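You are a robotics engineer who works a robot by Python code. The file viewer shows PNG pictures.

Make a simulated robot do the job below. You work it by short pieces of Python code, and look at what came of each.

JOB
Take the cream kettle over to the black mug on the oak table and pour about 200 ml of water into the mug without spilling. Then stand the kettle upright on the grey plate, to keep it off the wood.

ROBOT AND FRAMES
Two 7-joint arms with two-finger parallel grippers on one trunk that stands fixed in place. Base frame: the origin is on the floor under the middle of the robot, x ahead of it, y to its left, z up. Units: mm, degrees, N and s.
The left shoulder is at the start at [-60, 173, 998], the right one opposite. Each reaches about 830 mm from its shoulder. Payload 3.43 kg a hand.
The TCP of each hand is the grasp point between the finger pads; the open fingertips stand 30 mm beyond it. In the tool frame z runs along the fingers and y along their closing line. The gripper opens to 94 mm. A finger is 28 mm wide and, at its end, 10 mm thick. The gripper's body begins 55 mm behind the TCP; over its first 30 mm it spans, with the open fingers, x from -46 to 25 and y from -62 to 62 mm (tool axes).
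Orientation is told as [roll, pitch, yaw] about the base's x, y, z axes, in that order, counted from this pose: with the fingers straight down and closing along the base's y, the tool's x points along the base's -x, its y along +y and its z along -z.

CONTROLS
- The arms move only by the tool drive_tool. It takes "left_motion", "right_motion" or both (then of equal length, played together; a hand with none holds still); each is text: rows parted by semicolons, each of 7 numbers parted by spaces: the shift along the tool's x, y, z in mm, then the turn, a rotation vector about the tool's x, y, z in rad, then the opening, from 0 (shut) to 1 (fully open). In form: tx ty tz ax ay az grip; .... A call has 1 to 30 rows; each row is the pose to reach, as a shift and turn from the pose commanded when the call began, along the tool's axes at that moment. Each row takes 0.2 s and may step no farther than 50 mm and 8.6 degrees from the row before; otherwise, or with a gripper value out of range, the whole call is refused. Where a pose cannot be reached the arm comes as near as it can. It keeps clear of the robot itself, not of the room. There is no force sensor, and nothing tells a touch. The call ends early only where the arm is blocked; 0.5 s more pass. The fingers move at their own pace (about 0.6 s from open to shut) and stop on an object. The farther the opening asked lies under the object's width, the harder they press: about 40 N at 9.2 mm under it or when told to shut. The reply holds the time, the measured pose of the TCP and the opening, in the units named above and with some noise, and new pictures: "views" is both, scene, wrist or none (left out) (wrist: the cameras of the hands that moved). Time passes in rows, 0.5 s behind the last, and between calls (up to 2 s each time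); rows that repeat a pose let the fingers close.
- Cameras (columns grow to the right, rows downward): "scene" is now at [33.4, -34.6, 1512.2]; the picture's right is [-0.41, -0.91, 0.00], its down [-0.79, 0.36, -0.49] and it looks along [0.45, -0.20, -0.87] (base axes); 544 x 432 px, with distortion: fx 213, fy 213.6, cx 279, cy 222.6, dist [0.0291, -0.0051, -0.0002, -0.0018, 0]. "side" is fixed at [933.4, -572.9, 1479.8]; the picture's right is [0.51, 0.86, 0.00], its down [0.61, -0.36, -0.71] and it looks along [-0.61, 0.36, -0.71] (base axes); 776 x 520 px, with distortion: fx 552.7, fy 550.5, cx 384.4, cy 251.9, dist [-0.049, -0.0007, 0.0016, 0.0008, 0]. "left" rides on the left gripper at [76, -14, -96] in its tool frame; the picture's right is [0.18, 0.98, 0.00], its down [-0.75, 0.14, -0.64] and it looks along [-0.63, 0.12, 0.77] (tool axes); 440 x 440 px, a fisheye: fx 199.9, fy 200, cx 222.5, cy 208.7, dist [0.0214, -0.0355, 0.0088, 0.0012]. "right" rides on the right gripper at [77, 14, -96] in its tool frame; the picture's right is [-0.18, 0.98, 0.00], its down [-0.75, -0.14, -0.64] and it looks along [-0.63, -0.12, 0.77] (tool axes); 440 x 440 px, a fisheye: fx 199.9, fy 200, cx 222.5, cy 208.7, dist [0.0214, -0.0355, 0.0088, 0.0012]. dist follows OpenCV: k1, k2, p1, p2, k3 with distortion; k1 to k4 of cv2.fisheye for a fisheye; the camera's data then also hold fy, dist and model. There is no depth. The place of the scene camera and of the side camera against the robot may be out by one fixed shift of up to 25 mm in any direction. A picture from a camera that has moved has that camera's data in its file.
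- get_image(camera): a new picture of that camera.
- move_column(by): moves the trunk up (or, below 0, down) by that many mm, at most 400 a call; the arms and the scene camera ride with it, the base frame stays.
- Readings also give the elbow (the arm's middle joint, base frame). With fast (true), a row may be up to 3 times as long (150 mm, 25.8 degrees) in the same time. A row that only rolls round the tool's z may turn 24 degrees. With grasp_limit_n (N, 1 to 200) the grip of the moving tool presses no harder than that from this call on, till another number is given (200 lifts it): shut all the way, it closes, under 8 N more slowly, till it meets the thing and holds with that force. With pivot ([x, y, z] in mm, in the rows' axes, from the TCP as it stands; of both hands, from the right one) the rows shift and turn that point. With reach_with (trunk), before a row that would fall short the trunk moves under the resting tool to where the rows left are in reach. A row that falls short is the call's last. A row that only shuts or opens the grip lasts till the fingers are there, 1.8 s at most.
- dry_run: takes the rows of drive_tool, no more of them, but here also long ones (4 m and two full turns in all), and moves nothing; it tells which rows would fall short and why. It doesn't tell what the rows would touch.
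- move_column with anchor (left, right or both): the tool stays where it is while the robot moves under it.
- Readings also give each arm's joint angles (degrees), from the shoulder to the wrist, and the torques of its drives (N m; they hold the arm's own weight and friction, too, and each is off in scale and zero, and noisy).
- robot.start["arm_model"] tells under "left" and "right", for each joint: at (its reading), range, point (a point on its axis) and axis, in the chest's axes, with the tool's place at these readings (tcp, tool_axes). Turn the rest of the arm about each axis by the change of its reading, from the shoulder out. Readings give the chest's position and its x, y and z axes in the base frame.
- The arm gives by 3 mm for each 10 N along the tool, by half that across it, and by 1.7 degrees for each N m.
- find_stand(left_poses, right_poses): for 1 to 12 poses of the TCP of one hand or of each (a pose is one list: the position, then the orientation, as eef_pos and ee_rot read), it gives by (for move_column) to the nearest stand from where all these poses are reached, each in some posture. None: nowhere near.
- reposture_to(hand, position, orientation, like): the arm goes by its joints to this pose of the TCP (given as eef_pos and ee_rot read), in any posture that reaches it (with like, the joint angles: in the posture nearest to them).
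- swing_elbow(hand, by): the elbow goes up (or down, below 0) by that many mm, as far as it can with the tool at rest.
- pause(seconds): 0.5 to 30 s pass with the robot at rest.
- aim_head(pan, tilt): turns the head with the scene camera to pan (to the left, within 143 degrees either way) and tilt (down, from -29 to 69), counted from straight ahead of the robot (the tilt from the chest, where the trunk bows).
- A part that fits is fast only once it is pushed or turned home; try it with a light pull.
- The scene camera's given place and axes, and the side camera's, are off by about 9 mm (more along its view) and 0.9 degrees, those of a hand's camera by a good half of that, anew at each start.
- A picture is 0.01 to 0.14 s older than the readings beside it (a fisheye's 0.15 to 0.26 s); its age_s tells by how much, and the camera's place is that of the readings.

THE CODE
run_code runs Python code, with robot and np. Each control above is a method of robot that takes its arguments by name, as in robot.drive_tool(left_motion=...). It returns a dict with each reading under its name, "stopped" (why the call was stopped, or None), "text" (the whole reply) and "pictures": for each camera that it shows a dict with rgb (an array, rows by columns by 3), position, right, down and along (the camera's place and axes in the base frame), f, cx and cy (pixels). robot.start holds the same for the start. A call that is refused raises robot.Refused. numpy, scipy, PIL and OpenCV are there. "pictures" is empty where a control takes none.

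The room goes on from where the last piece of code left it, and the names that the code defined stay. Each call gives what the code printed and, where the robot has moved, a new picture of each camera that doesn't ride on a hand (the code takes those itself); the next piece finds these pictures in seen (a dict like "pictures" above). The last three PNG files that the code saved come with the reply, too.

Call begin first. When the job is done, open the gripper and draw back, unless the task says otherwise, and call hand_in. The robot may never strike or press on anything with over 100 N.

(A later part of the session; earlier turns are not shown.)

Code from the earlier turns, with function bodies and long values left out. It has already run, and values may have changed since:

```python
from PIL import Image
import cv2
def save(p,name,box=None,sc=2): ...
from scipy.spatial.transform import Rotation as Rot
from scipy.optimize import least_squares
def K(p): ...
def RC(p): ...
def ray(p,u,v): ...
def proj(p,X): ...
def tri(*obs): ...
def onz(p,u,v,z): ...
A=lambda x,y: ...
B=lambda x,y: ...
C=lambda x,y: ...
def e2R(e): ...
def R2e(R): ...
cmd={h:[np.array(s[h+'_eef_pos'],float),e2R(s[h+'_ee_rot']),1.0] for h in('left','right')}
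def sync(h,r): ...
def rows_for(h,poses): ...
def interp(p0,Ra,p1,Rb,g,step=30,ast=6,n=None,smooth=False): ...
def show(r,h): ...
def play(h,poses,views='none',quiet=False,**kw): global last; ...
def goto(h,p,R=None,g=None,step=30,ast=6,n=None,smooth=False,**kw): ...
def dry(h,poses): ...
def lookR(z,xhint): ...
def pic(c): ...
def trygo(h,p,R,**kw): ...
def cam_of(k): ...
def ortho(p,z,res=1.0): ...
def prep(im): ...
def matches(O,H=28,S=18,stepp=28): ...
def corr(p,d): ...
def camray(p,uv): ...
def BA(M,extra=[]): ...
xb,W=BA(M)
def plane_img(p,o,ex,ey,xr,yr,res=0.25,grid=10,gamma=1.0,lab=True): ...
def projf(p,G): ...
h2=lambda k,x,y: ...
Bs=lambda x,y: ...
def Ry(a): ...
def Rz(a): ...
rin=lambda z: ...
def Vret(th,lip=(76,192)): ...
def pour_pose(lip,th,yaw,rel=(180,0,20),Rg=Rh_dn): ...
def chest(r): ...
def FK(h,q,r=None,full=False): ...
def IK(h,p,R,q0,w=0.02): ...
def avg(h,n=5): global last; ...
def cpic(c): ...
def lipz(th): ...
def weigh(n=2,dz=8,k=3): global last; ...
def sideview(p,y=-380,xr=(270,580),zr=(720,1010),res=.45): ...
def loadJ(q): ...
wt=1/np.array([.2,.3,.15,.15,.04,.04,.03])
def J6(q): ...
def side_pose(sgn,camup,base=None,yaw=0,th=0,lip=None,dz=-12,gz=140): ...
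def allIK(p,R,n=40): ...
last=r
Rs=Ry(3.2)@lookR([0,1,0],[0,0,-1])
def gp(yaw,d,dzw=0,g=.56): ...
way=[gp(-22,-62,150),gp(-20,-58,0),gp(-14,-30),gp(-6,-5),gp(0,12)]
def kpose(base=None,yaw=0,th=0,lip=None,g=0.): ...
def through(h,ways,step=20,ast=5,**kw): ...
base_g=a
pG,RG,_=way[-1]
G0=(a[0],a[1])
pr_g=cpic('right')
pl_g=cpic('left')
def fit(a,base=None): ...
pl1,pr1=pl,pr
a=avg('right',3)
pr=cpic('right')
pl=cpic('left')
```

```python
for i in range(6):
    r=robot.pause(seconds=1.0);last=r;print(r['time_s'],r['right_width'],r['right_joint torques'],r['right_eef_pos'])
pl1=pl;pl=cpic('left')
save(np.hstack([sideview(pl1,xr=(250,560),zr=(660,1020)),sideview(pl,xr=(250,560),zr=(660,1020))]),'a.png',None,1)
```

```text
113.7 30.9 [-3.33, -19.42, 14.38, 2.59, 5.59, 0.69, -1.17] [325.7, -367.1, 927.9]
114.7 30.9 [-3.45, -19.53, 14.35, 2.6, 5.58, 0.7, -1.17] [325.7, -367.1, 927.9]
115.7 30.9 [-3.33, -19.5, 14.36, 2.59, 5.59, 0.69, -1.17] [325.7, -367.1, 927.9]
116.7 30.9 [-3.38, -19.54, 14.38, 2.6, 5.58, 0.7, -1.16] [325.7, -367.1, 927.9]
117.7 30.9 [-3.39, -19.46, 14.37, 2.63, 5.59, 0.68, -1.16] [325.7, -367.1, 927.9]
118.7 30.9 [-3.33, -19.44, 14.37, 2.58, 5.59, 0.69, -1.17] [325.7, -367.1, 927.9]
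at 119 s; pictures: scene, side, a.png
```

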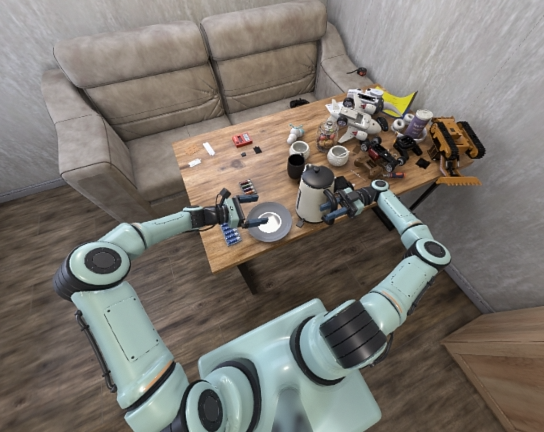

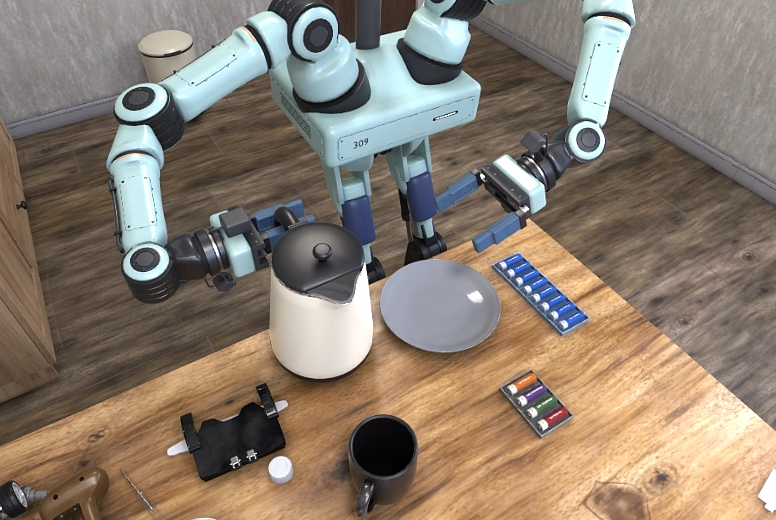

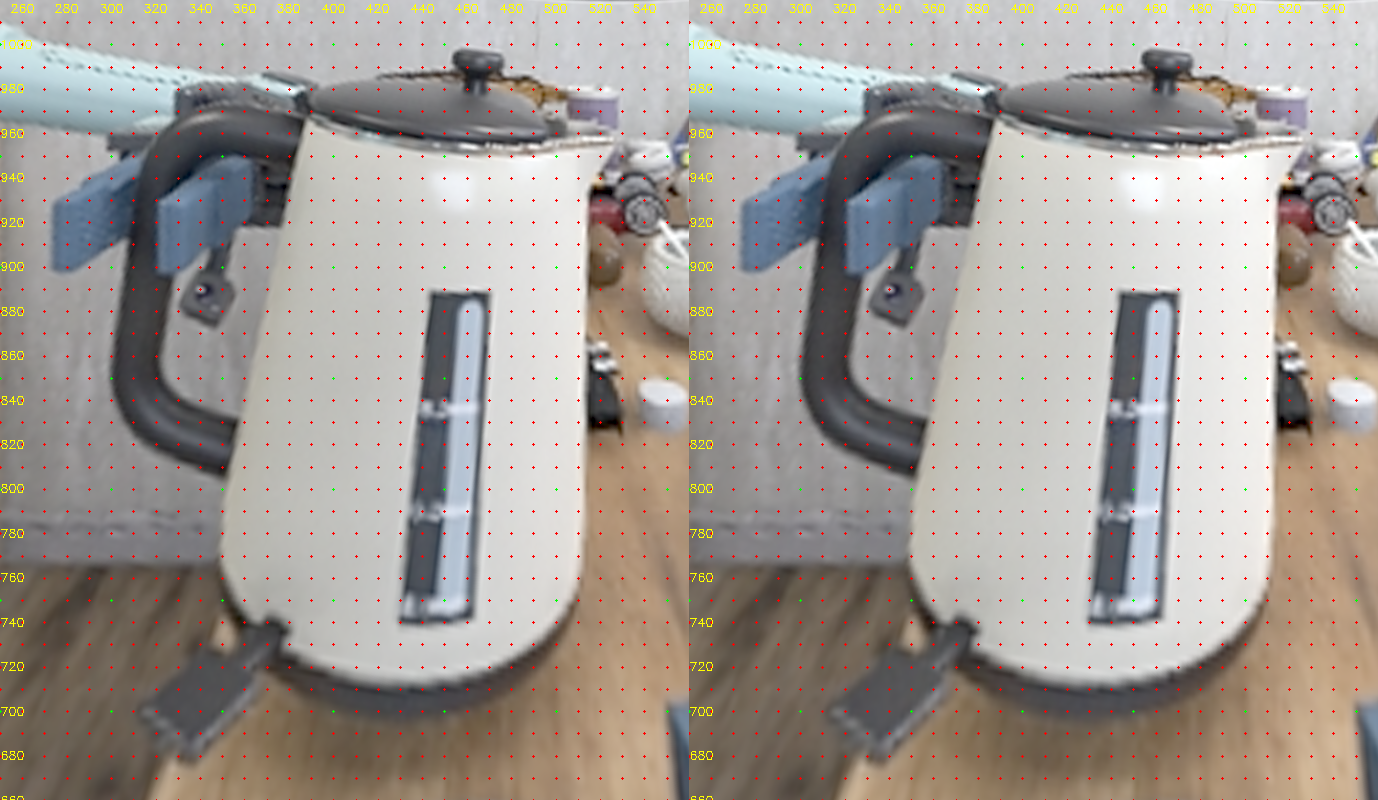

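```python
for p,z in [([650,-190,930],[0.25,-1,-0.45]),([640,-190,930],[0.3,-1,-0.45]),([630,-180,930],[0.35,-1,-0.45])]:
    if trygo('left',p,lookR(z,[0,0,1])): break
q=np.array(last['right_joint angles'])
for yaw in(-25,-30):
  for th in(45,55,65,75,85):
    p,R,_=kpose(lip=[650,-400,lipz(th)],yaw=yaw,th=th);q,e=IK('right',p,R,q);print(yaw,th,p,q.round(),round(e,1))
robot.pause(seconds=.5);pl=cpic('left');save(pl,'a.png')
```

```text
NO left hand would fall short: row 9, 10 (row 9: the arm is stretched; short by 13.0 mm and 1.0 degrees; no clear posture reaches the last pose from here; with reach_with the robot looks for a place from which the rows are in reach)
NO left hand would fall short: row 10 (row 10: the arm is stretched; short by 16.0 mm and 1.0 degrees; no clear posture reaches the last pose from here; it does with the tool turned by [3.0, -11.0, 28.0] degrees about the base axes; with reach_with the robot looks for a place from which the rows are in reach)
t 120.7 left [633.5, -179.1, 930.7] [0.0, 66.8, 109.1] w 94.0 q [-13.4, 81.9, 6.5, 30.3, 47.3, 43.9, 86.7] tau [-7.81, -17.93, 3.11, -5.02, 0.9, -0.01, -0.02] elb [296.9, 103.3, 1076.1] STOP: None
-25 45 [ 491.65 -312.92 1026.24] [ 71.  66.  76.  75.  11.  64. -53.] 0.0
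-25 55 [ 510.94 -321.91 1030.16] [ 67.  66.  73.  67.  13.  68. -43.] 0.0
-25 65 [ 534.61 -332.95 1038.  ] [ 60.  66.  70.  56.  14.  73. -31.] 0.0
-25 75 [ 561.93 -345.69 1058.62] [ 51.  68.  67.  38.  14.  82. -17.] 0.0
-25 85 [ 592.09 -359.75 1073.7 ] [38. 72. 64. 13. 13. 91. -2.] 11.8
-30 45 [ 499.85 -299.45 1026.24] [ 74.  73.  86.  82.  -1.  53. -45.] 0.0
-30 55 [ 518.27 -310.09 1030.16] [ 70.  71.  83.  75.   2.  57. -37.] 0.0
-30 65 [ 540.89 -323.15 1038.  ] [ 65.  70.  80.  65.   4.  62. -27.] 0.0
-30 75 [ 567.   -338.22 1058.62] [ 57.  69.  78.  50.   6.  69. -15.] 0.0
-30 85 [ 595.82 -354.86 1073.7 ] [39. 72. 74. 15.  3. 87. -1.] 0.5
at 121 s; pictures: scene, side, a.png
```

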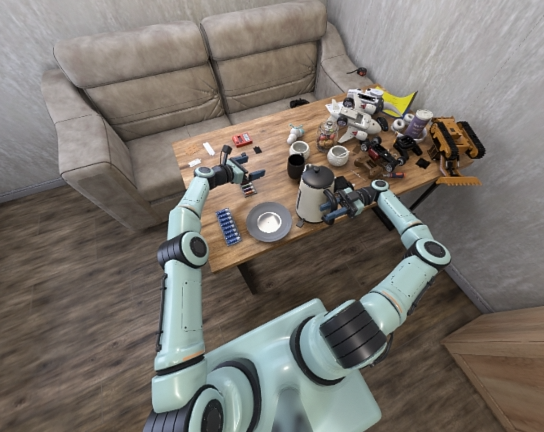

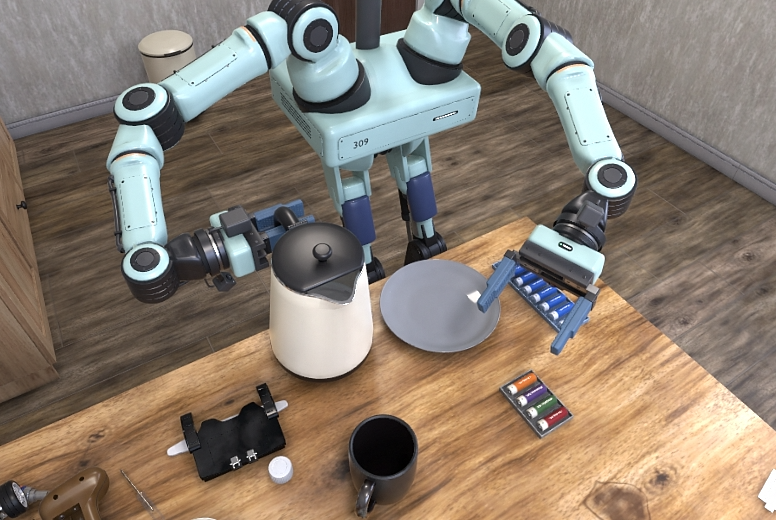

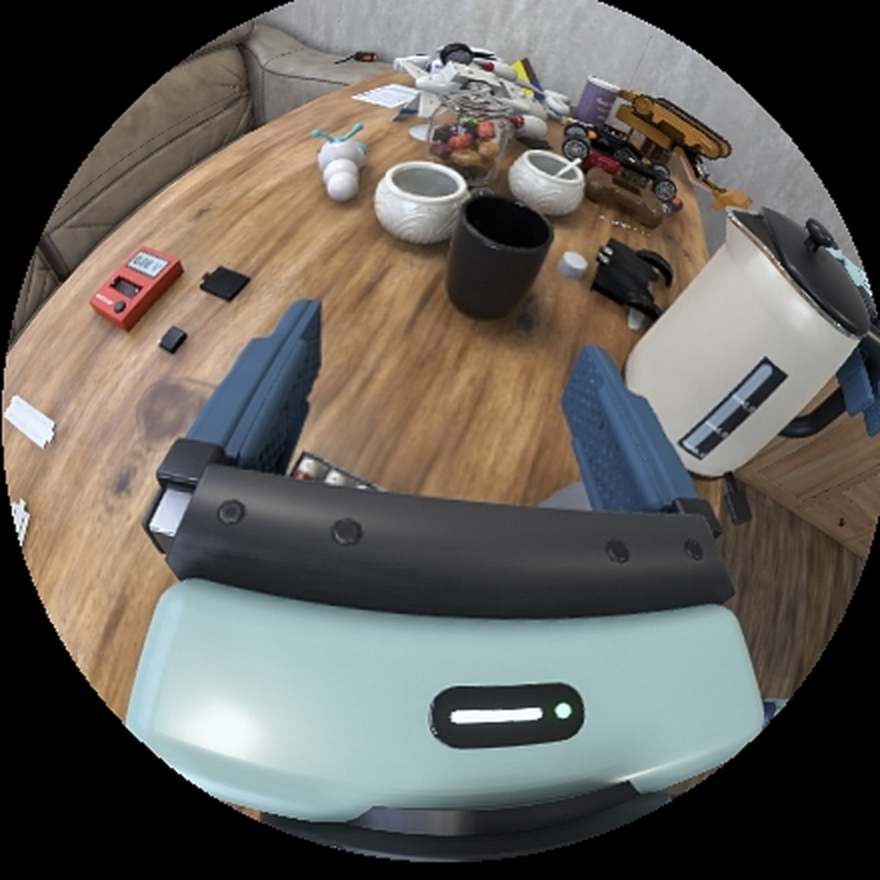

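```python
c2=lambda x,y:(W['l2'],190+(x+.5)/7-.5,60+(y+.5)/7-.5)
c3=lambda x,y:(W['l3'],180+(x+.5)/6-.5,30+(y+.5)/6-.5)
K0=np.array([471,-380,751.])
KP={}
for nm,a2,a3,a6,a1 in[('TL',(346,121),(396,303),(541,145),(457,242)),('TR',(518,181),(598,375),(566,152),(484,255)),('BR',(317,758),(350,954),(523,259),(456,339)),('BL',(175,704),(202,904),(498,250),(428,329))]:
    X,e=tri(c2(*a2),c3(*a3),h2('l6',*a6),h2('l1',*a1));KP[nm]=X-K0;print(nm,X-K0,e)
n=np.cross(KP['TR']-KP['BL'],KP['TL']-KP['BR']);n/=np.linalg.norm(n);pc=K0+sum(KP.values())/4
for nm,a2,a3 in[('1.5',(322,392),(362,603)),('1.0',(268,567),(298,778)),('0.5',(224,700),(256,903))]:
    for ob in(c2(*a2),c3(*a3)):
        o,d=ray(*ob);print(nm,o+d*((pc-o)@n)/(d@n)-K0)
def circ(r,z,cx=0,n=48):
    t=np.linspace(0,2*np.pi,n);return np.c_[cx+r*np.cos(t),r*np.sin(t),np.full(n,z)]
def model():
    L=[circ(59,192),circ(77.5,12),circ(75,0),circ(10,224,12),np.array([KP[k] for k in('TL','TR','BR','BL','TL')]),
       np.array([[43,41,192],[62,20,192],[76,7,192],[79,0,193],[76,-7,192],[62,-20,192],[43,-41,192]]),np.array([[43,41,198],[43,-41,198]]),
       np.array([[-61,0,178],[-100,0,179],[-116,0,172],[-123,0,155],[-128,0,70],[-120,0,52],[-82,0,38]]),np.array([[79,0,193],[62,0,170],[77.5,0,12]])]
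    return L
def overlay(p,Rk,tk,box,sc=4,gamma=1,extra=[]):
    im=np.array(Image.fromarray(p['rgb']).crop(box).resize(((box[2]-box[0])*sc,(box[3]-box[1])*sc),Image.BICUBIC))
    im=(255*(im/255.)**gamma).astype(np.uint8).copy()
    Ls=[] if Rk is None else [l@Rk.T+tk for l in model()]
    for l,col in [(l,(255,0,0)) for l in Ls]+[(l,(0,255,0)) for l in extra]:
        uv=(projf(p,l)-box[:2]+.5)*sc-.5
        cv2.polylines(im,[np.round(uv*16).astype(np.int32)],False,col,1,cv2.LINE_AA,4)
    return im
save(overlay(W['side'],np.eye(3),K0,(260,220,410,420)),'a.png',None,1)
save(np.hstack([overlay(W['l6'],np.eye(3),K0,(210,10,370,170),5),overlay(W['l1'],np.eye(3),K0,(180,40,340,200),5)]),'b.png',None,1)
```

```text
TL [ 22.85  63.54 146.17] [1.0, 1.3, 0.4, 0.5]
TR [  2.05  71.35 149.49] [2.5, 0.6, 2.5, 1.3]
BR [ 0.39 76.54 34.47] [2.0, 0.5, 1.2, 1.5]
BL [26.94 69.51 29.06] [1.6, 1.7, 1.8, 2.7]
1.5 [ 17.41  68.07 104.46]
1.5 [ 17.02  68.06 107.18]
1.0 [18.34 69.58 69.27]
1.0 [17.9  69.6  71.66]
0.5 [19.83 70.8  36.18]
0.5 [18.27 71.22 38.01]
at 121 s; pictures: a.png, b.png
```

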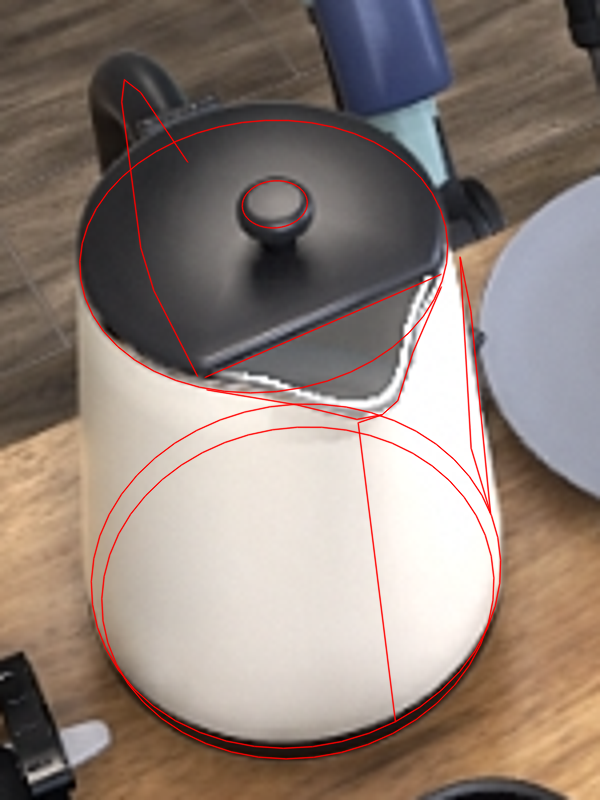

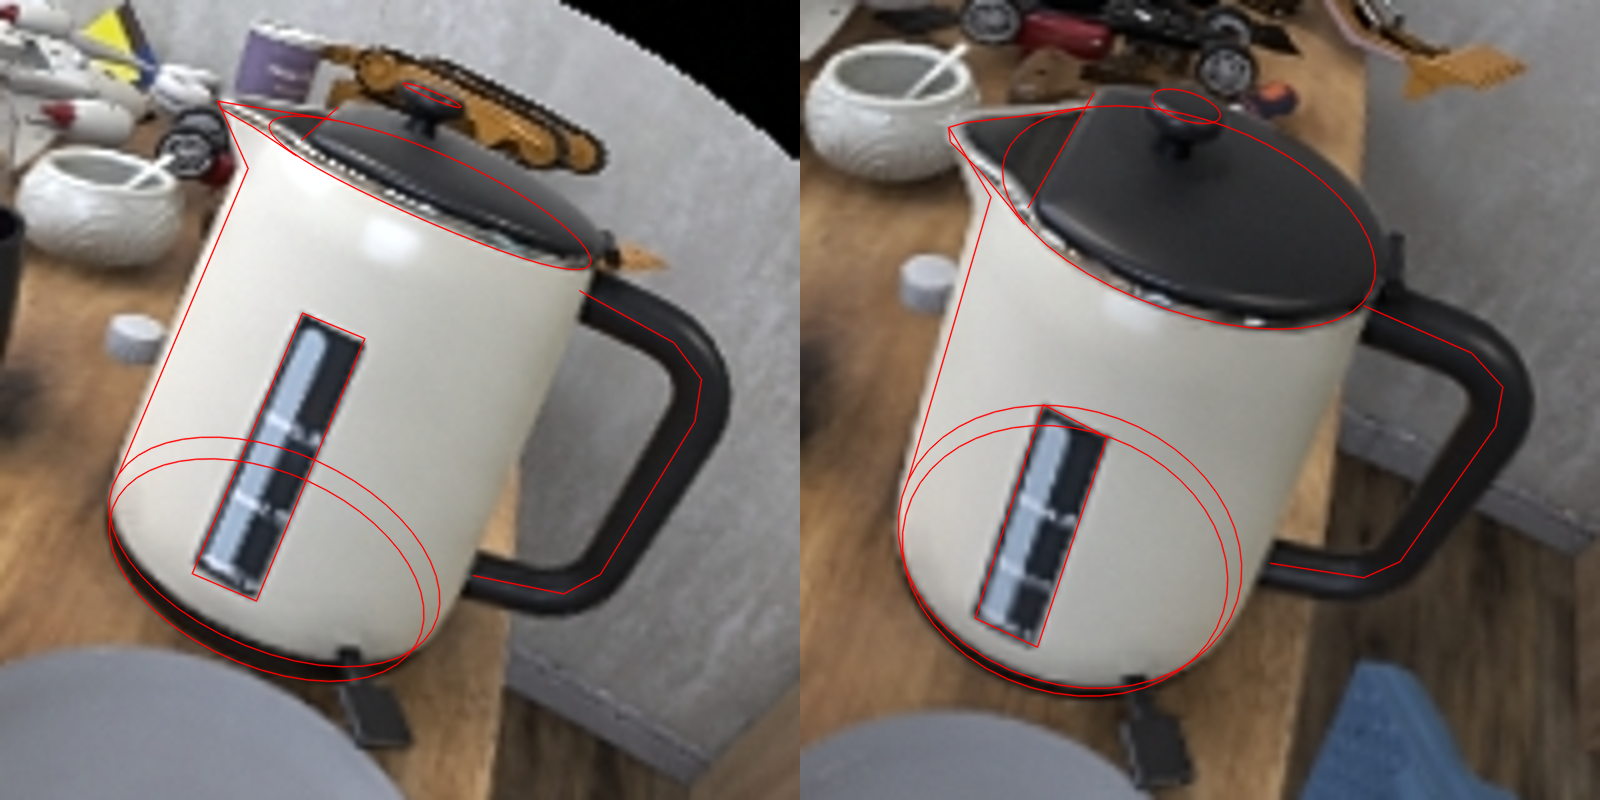

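```python
YAW=-25
def hand(tcp,yaw,roll): return (np.array(tcp,float),Rz(yaw)@Ry(roll)@Rs,0.0)
def kettle_from_hand(P,R,phi,slide=(0,0,-5.),rx=0,rz=0):
    Rn=R@Rs.T  # nominal kettle axes
    bar=P+Rn@[0,-12,0]
    Rk=Rn@Rz(rz)@Rot.from_euler('x',rx,degrees=True).as_matrix()@Ry(phi)
    return Rk,bar+Rn@np.array(slide)-Rk@[-124,0,141]
goto('right',pG+[0,0,62],Ry(-3)@RG,n=8,smooth=True)
WP=hand([370,-290,958],YAW,-3)
goto('right',WP[0],WP[1],n=22,smooth=True)
a=avg('right',4);print(a[0],a[2],last['right_width'])
Rk,tk=kettle_from_hand(a[0],a[1],8)
pl=cpic('left');sn=cpic('side')
save(np.hstack([overlay(sn,Rk,tk,(270,190,450,390)),overlay(pl,Rk,tk,(240,70,440,270))]),'a.png',None,1)
```

```text
t 123.6 right [323.8, -368.3, 953.7] [82.5, -89.5, 7.4] w 30.9 q [84.9, 77.9, 83.8, 74.8, -7.6, 99.4, -99.9] tau [-3.05, -19.39, 14.61, 2.08, 5.6, 0.61, -1.18] elb [38.8, -487.4, 1009.9] STOP: None
t 128.4 right [370.5, -289.1, 958.2] [85.0, -89.6, -19.9] w 31.2 q [94.5, 80.1, 86.0, 103.7, -7.2, 55.3, -97.8] tau [-2.69, -15.15, 16.18, 4.23, 3.38, 0.39, -1.14] elb [-14.5, -489.8, 1000.3] STOP: None
[ 370.4 -289.2  958.2] [ -3.15 -14.67  16.39   3.87   3.29   0.46  -1.17] 31.2
at 130 s; pictures: scene, side, a.png
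```

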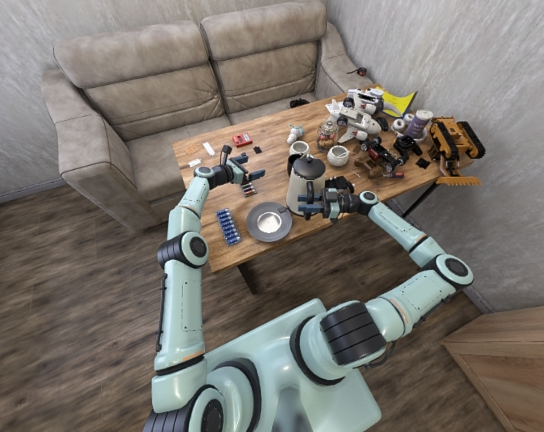

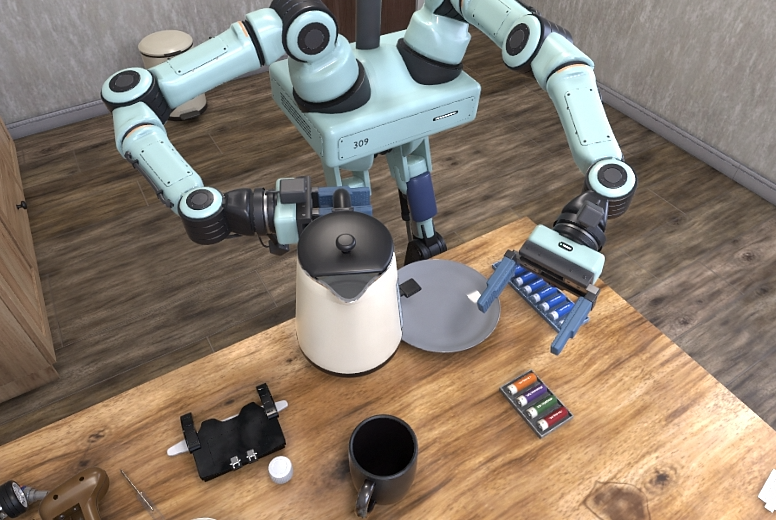

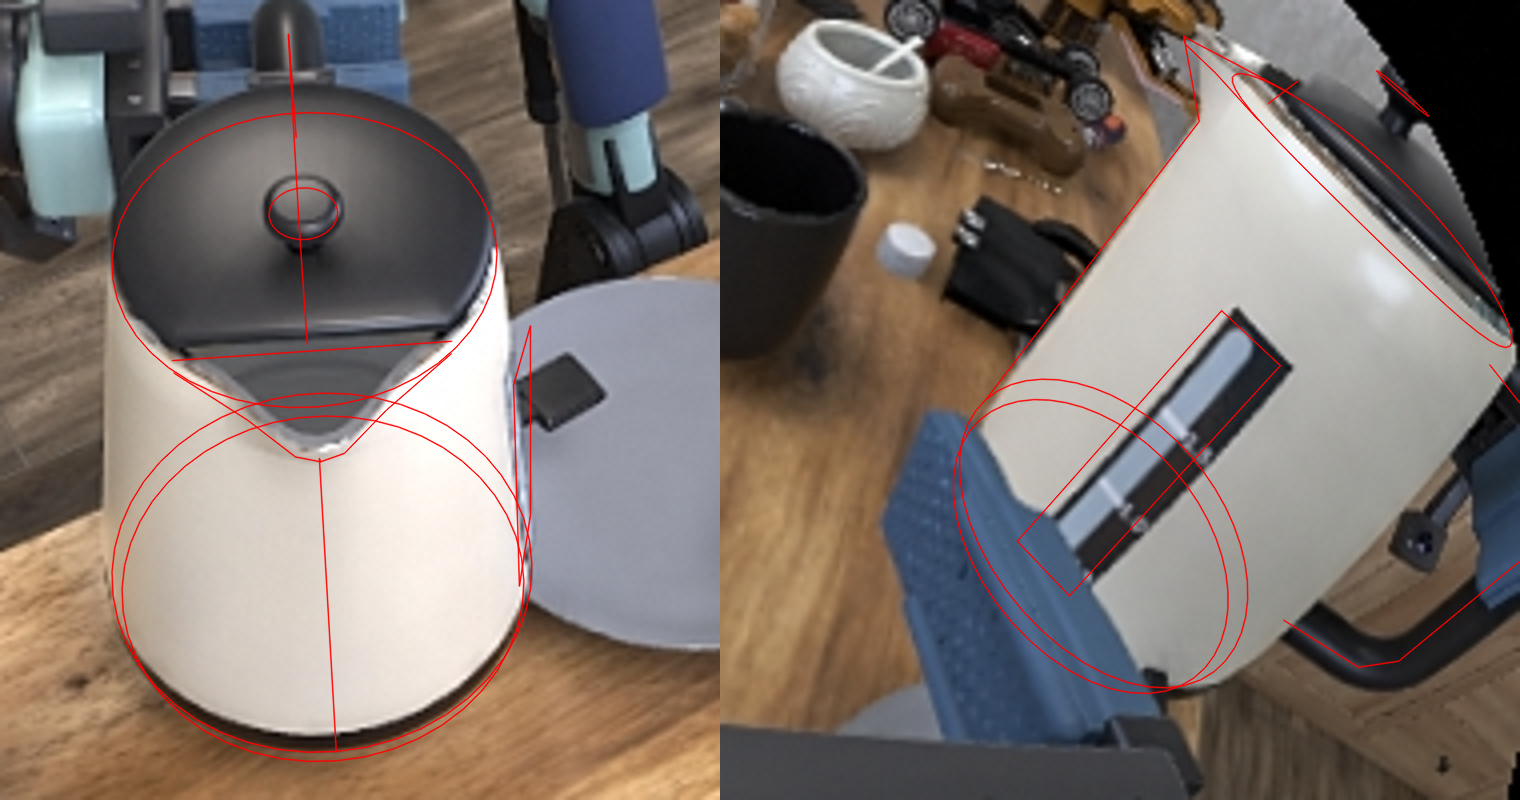

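```python
def weigh(n=2,dz=8,k=3):
    global last
    p0,Rr,g=cmd['right'];p0=p0.copy();out=[]
    for i in range(n):
        for sg in(1,-1):
            ps=interp(p0,Rr,p0+[0,0,sg*dz],Rr,g,n=5,smooth=True)+interp(p0+[0,0,sg*dz],Rr,p0,Rr,g,n=6,smooth=True)
            play('right',ps,quiet=True); robot.pause(seconds=1.0)
            for j in range(k):
                r=robot.pause(seconds=0.5);last=r
                out.append((sg,r['right_joint torques'],r['right_joint angles'],r['right_eef_pos'],r['right_ee_rot'],r['right_width']))
    T=np.array([o[1] for o in out]);sg=np.array([o[0] for o in out])
    print('from above',T[sg>0].mean(0),'\nfrom below',T[sg<0].mean(0),'\nstd',T[sg>0].std(0),'q',out[-1][2],out[-1][3:])
    return out
w_before=weigh()
def stack(c,n=6):
    ps=[cpic(c) for i in range(n)];p=dict(ps[-1]);p['rgbf']=np.mean([x['rgb'].astype(float) for x in ps],0);p['rgb']=p['rgbf'].round().astype(np.uint8);return p
sn=stack('side');mug_empty_side=sn;mug_empty_left=stack('left')
im=sn['rgbf'][265:310,315:380];im=((im-50)/90).clip(0,1)*255
save(im.astype(np.uint8),'a.png',None,14)
im=sn['rgbf'][405:485,345:425];save((im*6).clip(0,255).astype(np.uint8),'b.png',None,8)
```

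```text
from above [ -3.14 -14.7   16.43   3.87   3.3    0.46  -1.16] 
from below [ -3.15 -14.68  16.41   3.89   3.31   0.46  -1.16] 
std [0.02 0.05 0.02 0.04 0.01 0.   0.  ] q [94.5, 80.0, 85.9, 103.6, -7.1, 55.4, -97.9] ([371.8, -290.1, 958.0], [81.5, -89.5, -16.5], 31.2)
at 151 s; pictures: scene, side, a.png, b.png
```

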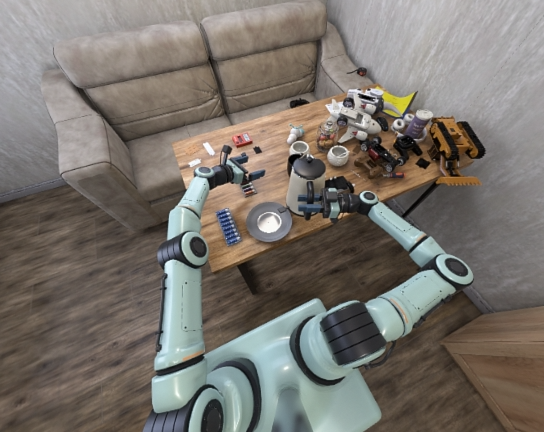

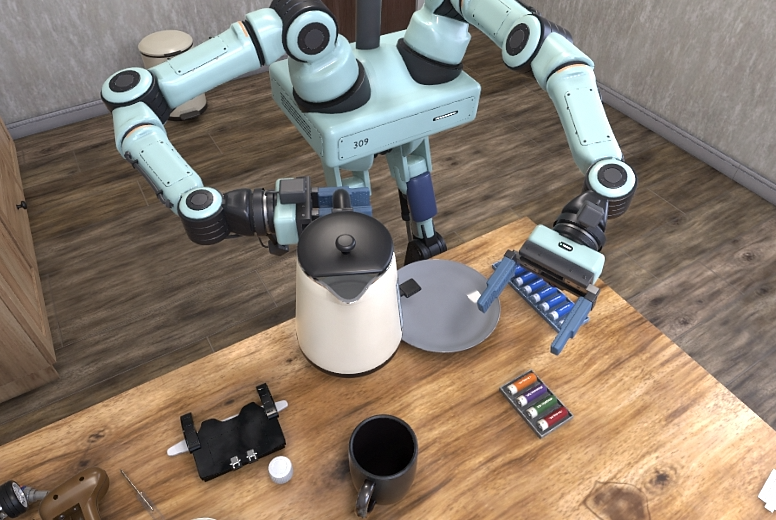

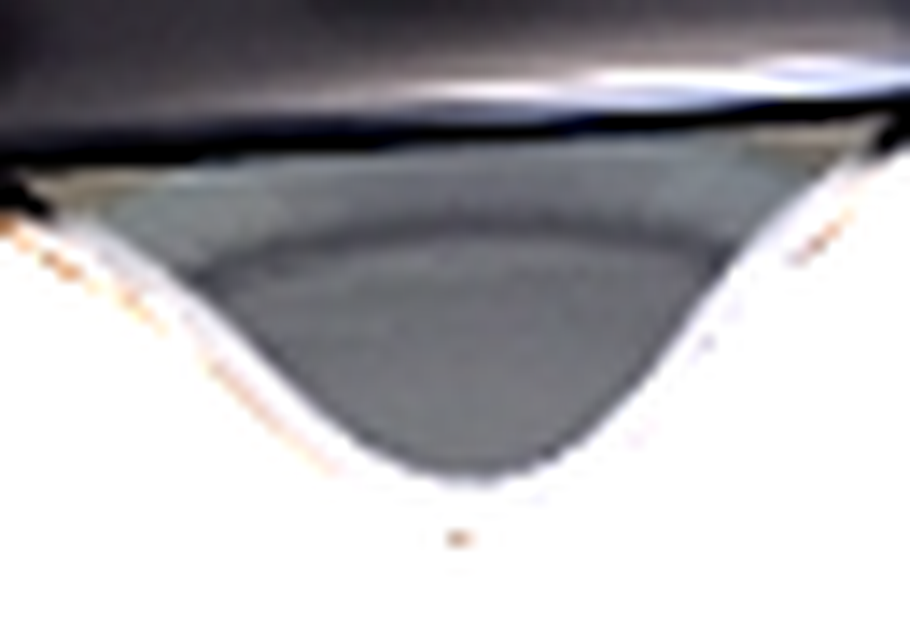

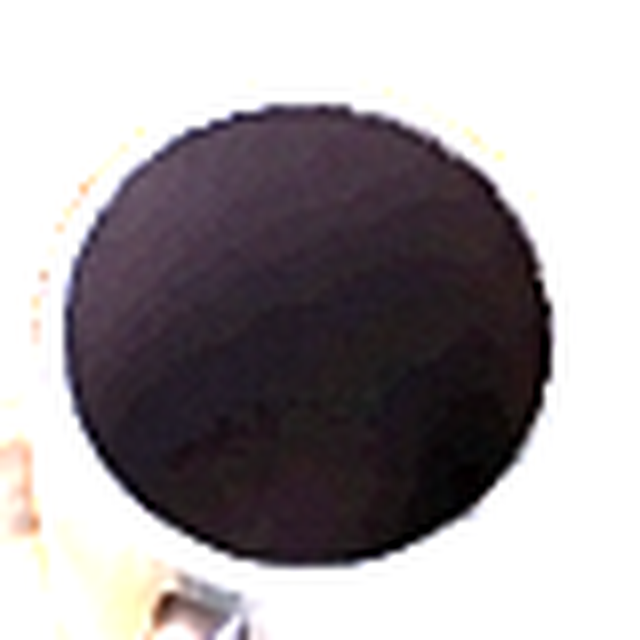

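```python
a=avg('right',1);Rk,tk=kettle_from_hand(a[0],a[1],7.5,slide=(-2,0,-4))
rin=lambda z: 72-(z-5)*(72-60)/187
def wall_hit(p,u,v,Rk,tk):
    o,d=ray(p,u,v);o=Rk.T@(o-tk);d=Rk.T@d;t0=(192-o[2])/d[2]
    for t in np.arange(t0+40,t0+400,.25):
        X=o+d*t
        if np.hypot(*X[:2])>rin(X[2]): return X
for x,y in[(100,215),(160,188),(740,150),(805,180),(480,225),(200,282),(720,260)]:
    X=wall_hit(sn,315+(x+.5)/14-.5,265+(y+.5)/14-.5,Rk,tk);print((x,y),X,(Rk@X+tk)[2]-tk[2])
g=np.mgrid[-78:78:1.5,-78:78:1.5,5:192:1.5].reshape(3,-1).T+.75
vox=g[np.hypot(g[:,0],g[:,1])<rin(g[:,2])]
def Vret(th,lip=(76,192)):
    t=np.radians(th);h=-vox[:,0]*np.sin(t)+vox[:,2]*np.cos(t); return (h<-lip[0]*np.sin(t)+lip[1]*np.cos(t)).sum()*1.5**3*1e-3
print([(z,int((vox[:,2]<z).sum()*1.5**3*1e-3)) for z in(37,50,60,70.5,106)])
print([(t,int(Vret(t)),int(Vret(t,(60,192)))) for t in range(45,86,3)])
```

```text
(100, 215) [-57.84 -36.42  62.33] 66.98949267084492
(160, 188) [-61.46 -30.07  61.6 ] 66.55994260552575
(740, 150) [-60.9   31.17  62.04] 66.8755934712043
(805, 180) [-57.06  37.74  61.05] 65.55886734732928
(480, 225) [-69.75   3.48  40.53] 46.21678574496252
(200, 282) [-64.27 -26.99  41.01] 46.27432223551534
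(720, 260) [-63.53  29.07  39.49] 44.62018042561601
[(37, 498), (50, 703), (60, 859), (70.5, 1012), (106, 1494)]
[(45, 1617, 1813), (48, 1488, 1723), (51, 1349, 1617), (54, 1193, 1493), (57, 1033, 1349), (60, 879, 1198), (63, 732, 1049), (66, 595, 904), (69, 470, 766), (72, 355, 635), (75, 252, 512), (78, 163, 397), (81, 90, 292), (84, 35, 197)]
at 151 s; pictures: scene, side
```

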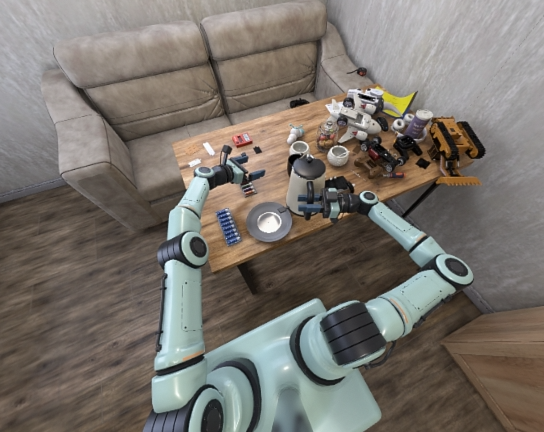

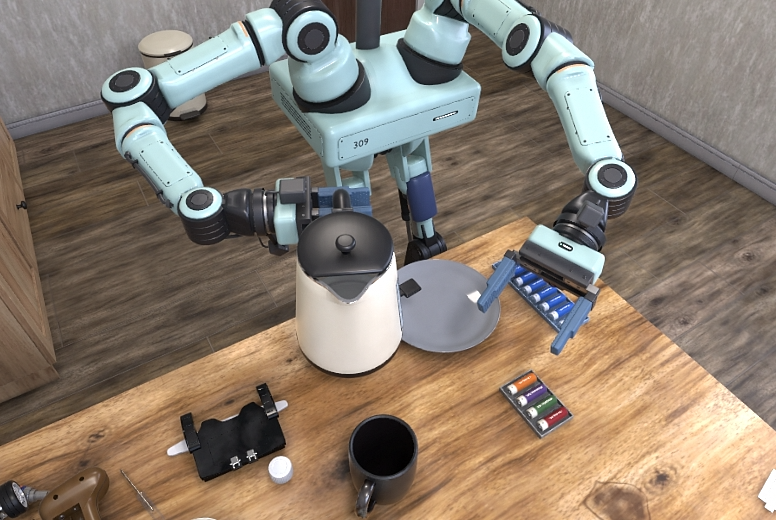

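```python
LIP=np.array([79,0,193.]);MUG=np.array([662,-407,851.5]);PL=np.array([462,-179,772.])
INH=dict(phi=7.5,slide=(-2,0,-4),rx=0,rz=0)
def hand_for(lip,thk,yaw=YAW,inh=None):
    inh=inh or INH
    P,R,_=hand([0,0,0],yaw,thk-inh['phi']);Rk,tk=kettle_from_hand(P,R,**inh)
    return (np.array(lip,float)-(Rk@LIP+tk),R,0.0)
surf=np.vstack([circ(77.5-(z-12)*.095,z,n=72) for z in np.arange(12,193,6)]+[circ(75,0,n=72),[[79,0,193],[70,0,181]],[[-60,108,22],[-45,112,22],[-68,100,22],[-40,72,18]]])
def clear(P,R,inh):
    Rk,tk=kettle_from_hand(P,R,**inh);S=surf@Rk.T+tk
    def cyl(c,r): 
        dr=np.hypot(*(S[:,:2]-c[:2]).T)-r;dz=S[:,2]-c[2];return np.where((dr>0)&(dz>0),np.hypot(dr,dz),np.maximum(dr,dz)).min()
    return round(S[:,2].min()-751,1),round(cyl(MUG,41),1),round(cyl(PL,100),1),(Rk@LIP+tk).round(1)
def smoothpath(p0,R0_,p1,R1,n): return interp(p0,R0_,p1,R1,0.0,n=n,smooth=True)
T1=hand_for([632,-394,950],42)
pa=smoothpath(cmd['right'][0],cmd['right'][1],T1[0],T1[1],30)
for x in pa[::5]+[pa[-1]]: print(x[0],clear(x[0],x[1],INH),clear(x[0],x[1],dict(INH,phi=0)))
dry('right',pa)
play('right',pa)
a=avg('right',3);print(a[0],a[2],last['right_width'])
Rk,tk=kettle_from_hand(a[0],a[1],**INH)
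pl=cpic('left');sn=cpic('side')
save(np.hstack([overlay(sn,Rk,tk,(280,260,460,480)),overlay(pl,Rk,tk,(200,20,420,240))]),'a.png',None,1)
```

```text
[ 370.28 -290.04  958.25] (np.float64(46.6), np.float64(86.3), np.float64(32.3), array([ 550.8, -387.4,  989.7])) (np.float64(64.8), np.float64(69.2), np.float64(45.3), array([ 544.9, -384.7, 1016.3]))
[ 379.77 -291.56  966.72] (np.float64(44.2), np.float64(84.0), np.float64(34.0), array([ 561.6, -389.6,  985.7])) (np.float64(68.7), np.float64(67.4), np.float64(48.9), array([ 557.3, -387.6, 1012.7]))
[ 400.36 -294.84  985.1 ] (np.float64(41.0), np.float64(78.0), np.float64(37.9), array([ 582.9, -393.2,  976.8])) (np.float64(62.7), np.float64(64.8), np.float64(54.3), array([ 581.8, -392.7, 1004.2]))
[ 426.53 -299.01 1008.45] (np.float64(41.9), np.float64(72.3), np.float64(43.2), array([ 605.2, -395.5,  965.8])) (np.float64(59.4), np.float64(61.0), np.float64(60.7), array([ 608.2, -397. ,  993. ]))
[ 451.26 -302.95 1030.53] (np.float64(48.3), np.float64(70.0), np.float64(48.9), array([ 621.5, -395.6,  956.5])) (np.float64(61.3), np.float64(60.0), np.float64(66.8), array([ 628.4, -398.8,  982.8]))
[ 467.93 -305.61 1045.4 ] (np.float64(55.8), np.float64(70.3), np.float64(53.5), array([ 630.1, -394.5,  951.2])) (np.float64(65.7), np.float64(61.1), np.float64(70.9), array([ 639.5, -398.8,  976.6]))
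[ 472.36 -306.32 1049.35] (np.float64(58.2), np.float64(70.6), np.float64(54.9), array([ 632., -394.,  950.])) (np.float64(67.3), np.float64(61.7), np.float64(72.1), array([ 642.1, -398.7,  975.1]))
every row is in reach
t 157.6 right [473.4, -306.8, 1050.0] [89.9, -52.1, -24.8] w 27.9 q [75.9, 65.0, 81.3, 81.9, 9.4, 60.9, -60.1] tau [-4.37, -20.26, 16.72, -1.36, 4.32, 0.47, -0.45] elb [88.7, -478.4, 1082.3] STOP: None
[ 473.17 -307.07 1049.77] [ -4.71 -19.65  16.53  -1.81   4.27   0.46  -0.5 ] 27.9
at 159 s; pictures: scene, side, a.png
```

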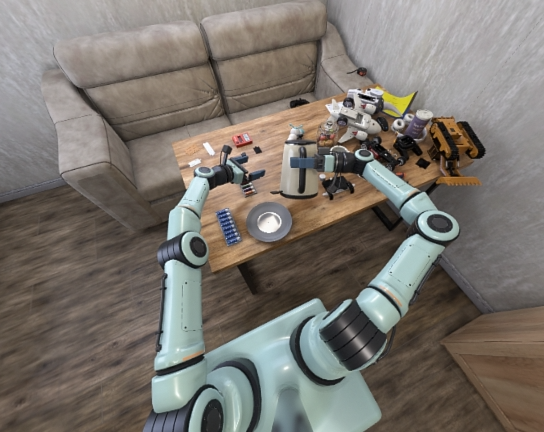

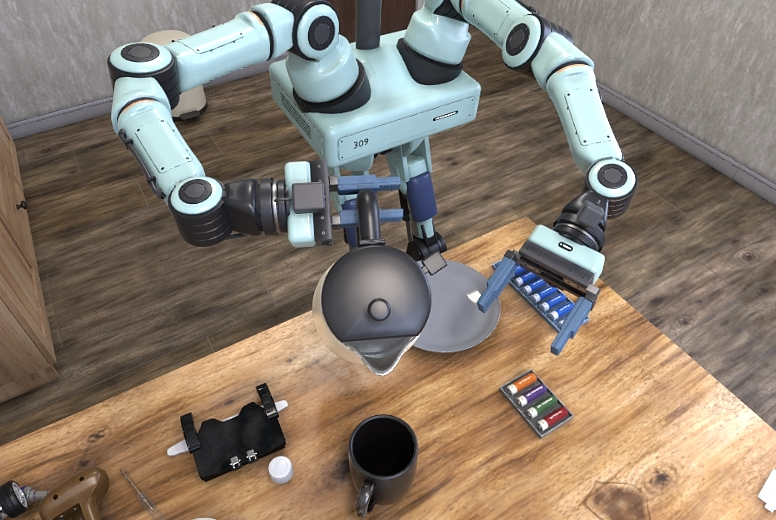

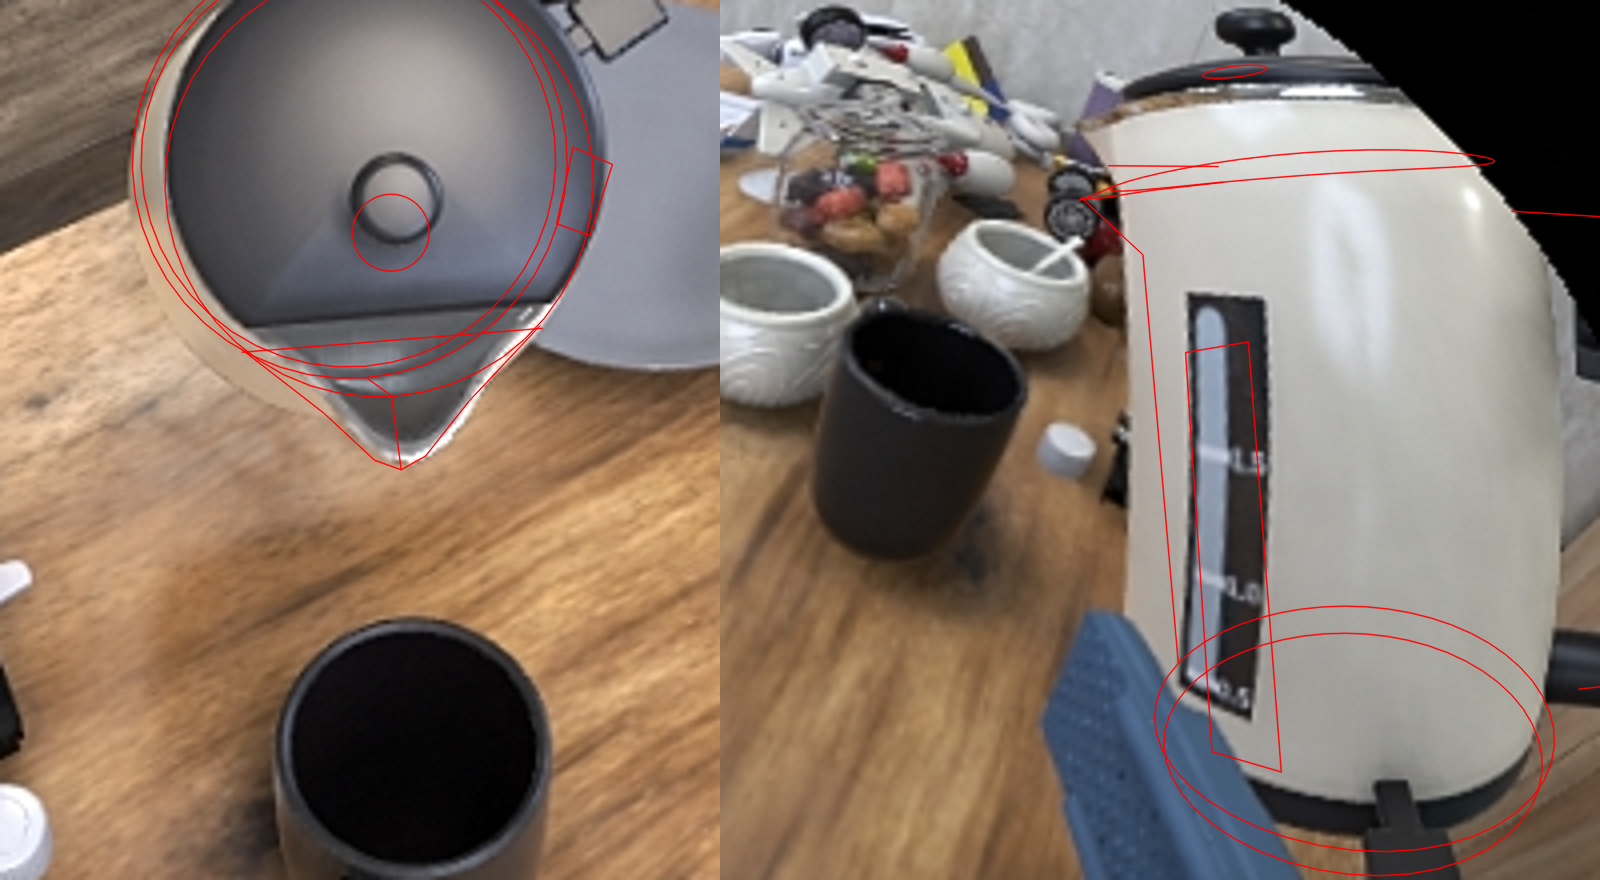

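```python
KP.update(TL=np.array([23.3,63.5,146.5]),TR=np.array([2.3,68.5,147.5]),BR=np.array([1,75.8,32.5]),BL=np.array([26.2,71.0,31.5]))
KP.update(knob=np.array([12.4,0,224]),tip=np.array([79,0,193.]),eR=np.array([43,-41,195.]),eL=np.array([43,41,195.]))
def fit_inh(a,obs,x0):
    def inh(x): return dict(phi=x[0],slide=tuple(x[1:4]),rx=x[4],rz=x[5])
    def f(x):
        Rk,tk=kettle_from_hand(a[0],a[1],**inh(x))
        return np.r_[np.concatenate([projf(p,Rk@KP[k]+tk)[0]-uv for p,k,uv in obs]),(x[1:4]-x0[1:4])/3,x[4:]/2]
    r=least_squares(f,np.array(x0,float));print(r.x,'res px',r.fun[:-5].round(1));return inh(r.x)
S_=lambda x,y:np.array([280+(x+.5)/4-.5,260+(y+.5)/4-.5]);L_=lambda x,y:np.array([200+(x-720+.5)/4-.5,20+(y+.5)/4-.5])
obs=[(sn,'knob',S_(397,197)),(sn,'tip',S_(403,466)),(sn,'eR',S_(250,328)),(sn,'eL',S_(553,302)),
     (pl,'TL',L_(1188,293)),(pl,'TR',L_(1265,298)),(pl,'BR',L_(1251,719)),(pl,'BL',L_(1180,681)),(pl,'tip',L_(1078,127)),(pl,'knob',L_(1255,14))]
INH=fit_inh(a,obs,[1.5,0,0,-4,0,0])
Rk,tk=kettle_from_hand(a[0],a[1],**INH);print('lip',Rk@LIP+tk,'tilt',np.degrees(np.arccos(Rk[2,2])),tri((sn,*S_(403,466)),(pl,*L_(1078,127))))
save(np.hstack([overlay(sn,Rk,tk,(280,260,460,480)),overlay(pl,Rk,tk,(200,20,420,240))]),'a.png',None,1)
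```

```text
[ 0.26 -1.99 -4.61 -5.06 -2.4   1.08] res px [-0.  -1.2  1.7 -3.  -1.9  0.8 -0.8 -0.2 -1.3 -0.2 -2.2 -0.4  0.3 -0.6  0.9  1.  -0.   0.1 -1.4  1.1]
lip [ 642.45 -397.39  973.07] tilt 34.988330199964246 (array([ 643.33, -400.53,  972.13]), [0.8, 0.8])
at 159 s; pictures: a.png
```

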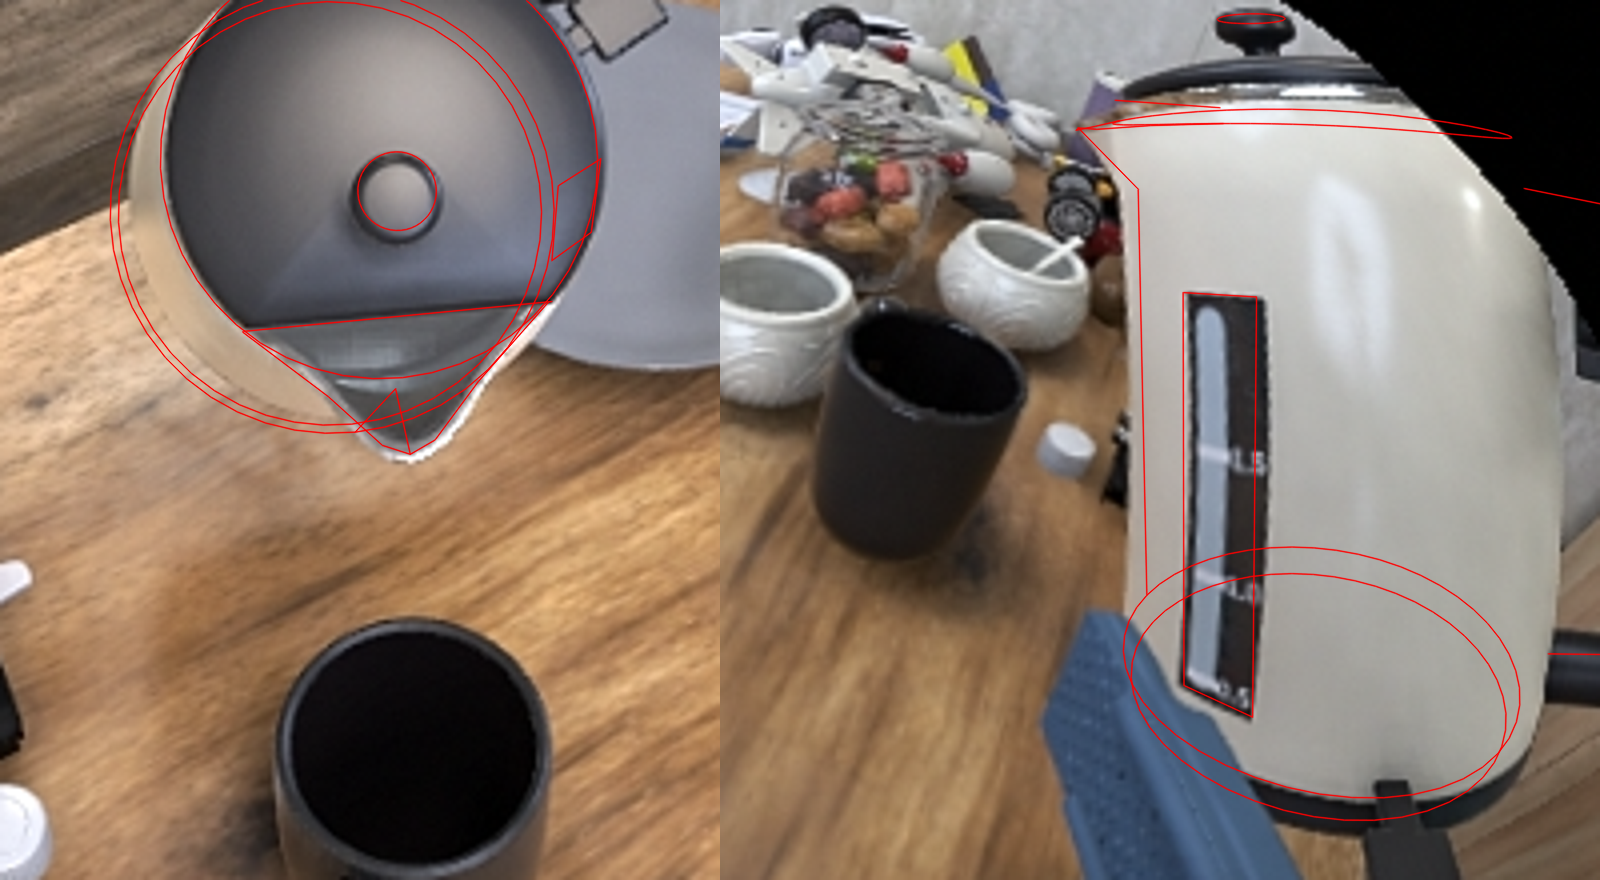

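```python
INH=dict(phi=0.7,slide=(-1.0,0,-4.5),rx=0,rz=0)
Rk,tk=kettle_from_hand(a[0],a[1],**INH);print('lip',Rk@LIP+tk)
LX=np.array([651,-402.])
def lipz2(th): return max(877,751+22+193*np.cos(np.radians(th)))
def tilt_path(th0,th1,n,lip0=None):
    out=[]
    for t in (1-np.cos(np.pi*np.arange(1,n+1)/n))/2:
        th=th0+(th1-th0)*t;lip=np.r_[LX,lipz2(th)]
        if lip0 is not None: lip=lip+(np.array(lip0)-np.r_[LX,lipz2(th0)])*(1-t)
        out.append(hand_for(lip,th))
    return out
Rk,tk=kettle_from_hand(cmd['right'][0],cmd['right'][1],**INH)
pa=tilt_path(35.2,48,24,Rk@LIP+tk)
for x in pa[::6]+[pa[-1]]+tilt_path(48,68,6): print(x[0],clear(x[0],x[1],INH))
play('right',pa)
a=avg('right',3);print(a[0],a[2],last['right_width'])
Rk,tk=kettle_from_hand(a[0],a[1],**INH);print('lip',Rk@LIP+tk,'tilt',np.degrees(np.arccos(Rk[2,2])))
pl=cpic('left');sn=cpic('side')
rim=circ(36,0)+MUG
save(np.hstack([overlay(sn,Rk,tk,(290,280,470,500),extra=[rim]),overlay(pl,Rk,tk,(200,20,420,240),extra=[rim])]),'a.png',None,1)
```

```text
lip [ 642.46 -398.89  971.44]
[ 472.47 -306.36 1049.26] (np.float64(65.1), np.float64(61.7), np.float64(69.6), array([ 641.8, -398.6,  971.4]))
[ 477.41 -308.51 1044.66] (np.float64(57.4), np.float64(58.1), np.float64(62.0), array([ 643.5, -399.2,  958.7]))
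[ 487.85 -313.06 1034.55] (np.float64(42.5), np.float64(48.2), np.float64(47.6), array([ 647. , -400.5,  933.3]))
[ 498.16 -317.58 1024.07] (np.float64(29.1), np.float64(36.1), np.float64(35.1), array([ 650. , -401.6,  909.7]))
[ 501.55 -319.07 1020.52] (np.float64(25.0), np.float64(31.7), np.float64(31.4), array([ 651. , -402. ,  902.1]))
[ 504.1  -320.26 1021.09] (np.float64(25.0), np.float64(30.6), np.float64(30.5), array([ 651. , -402. ,  898.8]))
[ 511.49 -323.71 1021.94] (np.float64(25.2), np.float64(26.9), np.float64(28.3), array([ 651. , -402. ,  889.2]))
[ 522.53 -328.85 1023.19] (np.float64(27.1), np.float64(21.5), np.float64(26.9), array([ 651., -402.,  877.]))
[ 534.59 -334.48 1035.47] (np.float64(41.9), np.float64(24.8), np.float64(36.8), array([ 651., -402.,  877.]))
[ 544.   -338.87 1043.71] (np.float64(53.2), np.float64(25.5), np.float64(45.2), array([ 651., -402.,  877.]))
[ 547.57 -340.53 1046.55] (np.float64(57.4), np.float64(25.5), np.float64(48.4), array([ 651., -402.,  877.]))
t 164.0 right [501.2, -316.9, 1021.2] [89.9, -39.8, -25.2] w 27.5 q [69.3, 67.2, 75.1, 71.2, 10.9, 65.5, -50.9] tau [-5.54, -21.31, 15.54, -1.95, 4.66, 0.68, -0.24] elb [121.5, -466.6, 1068.9] STOP: None
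[ 501.3 -316.8 1021.1] [ -5.1  -21.8   15.78  -1.63   4.69   0.62  -0.21] 27.5
lip [ 650.85 -400.82  903.63] tilt 47.700003953968164
at 166 s; pictures: scene, side, a.png
```

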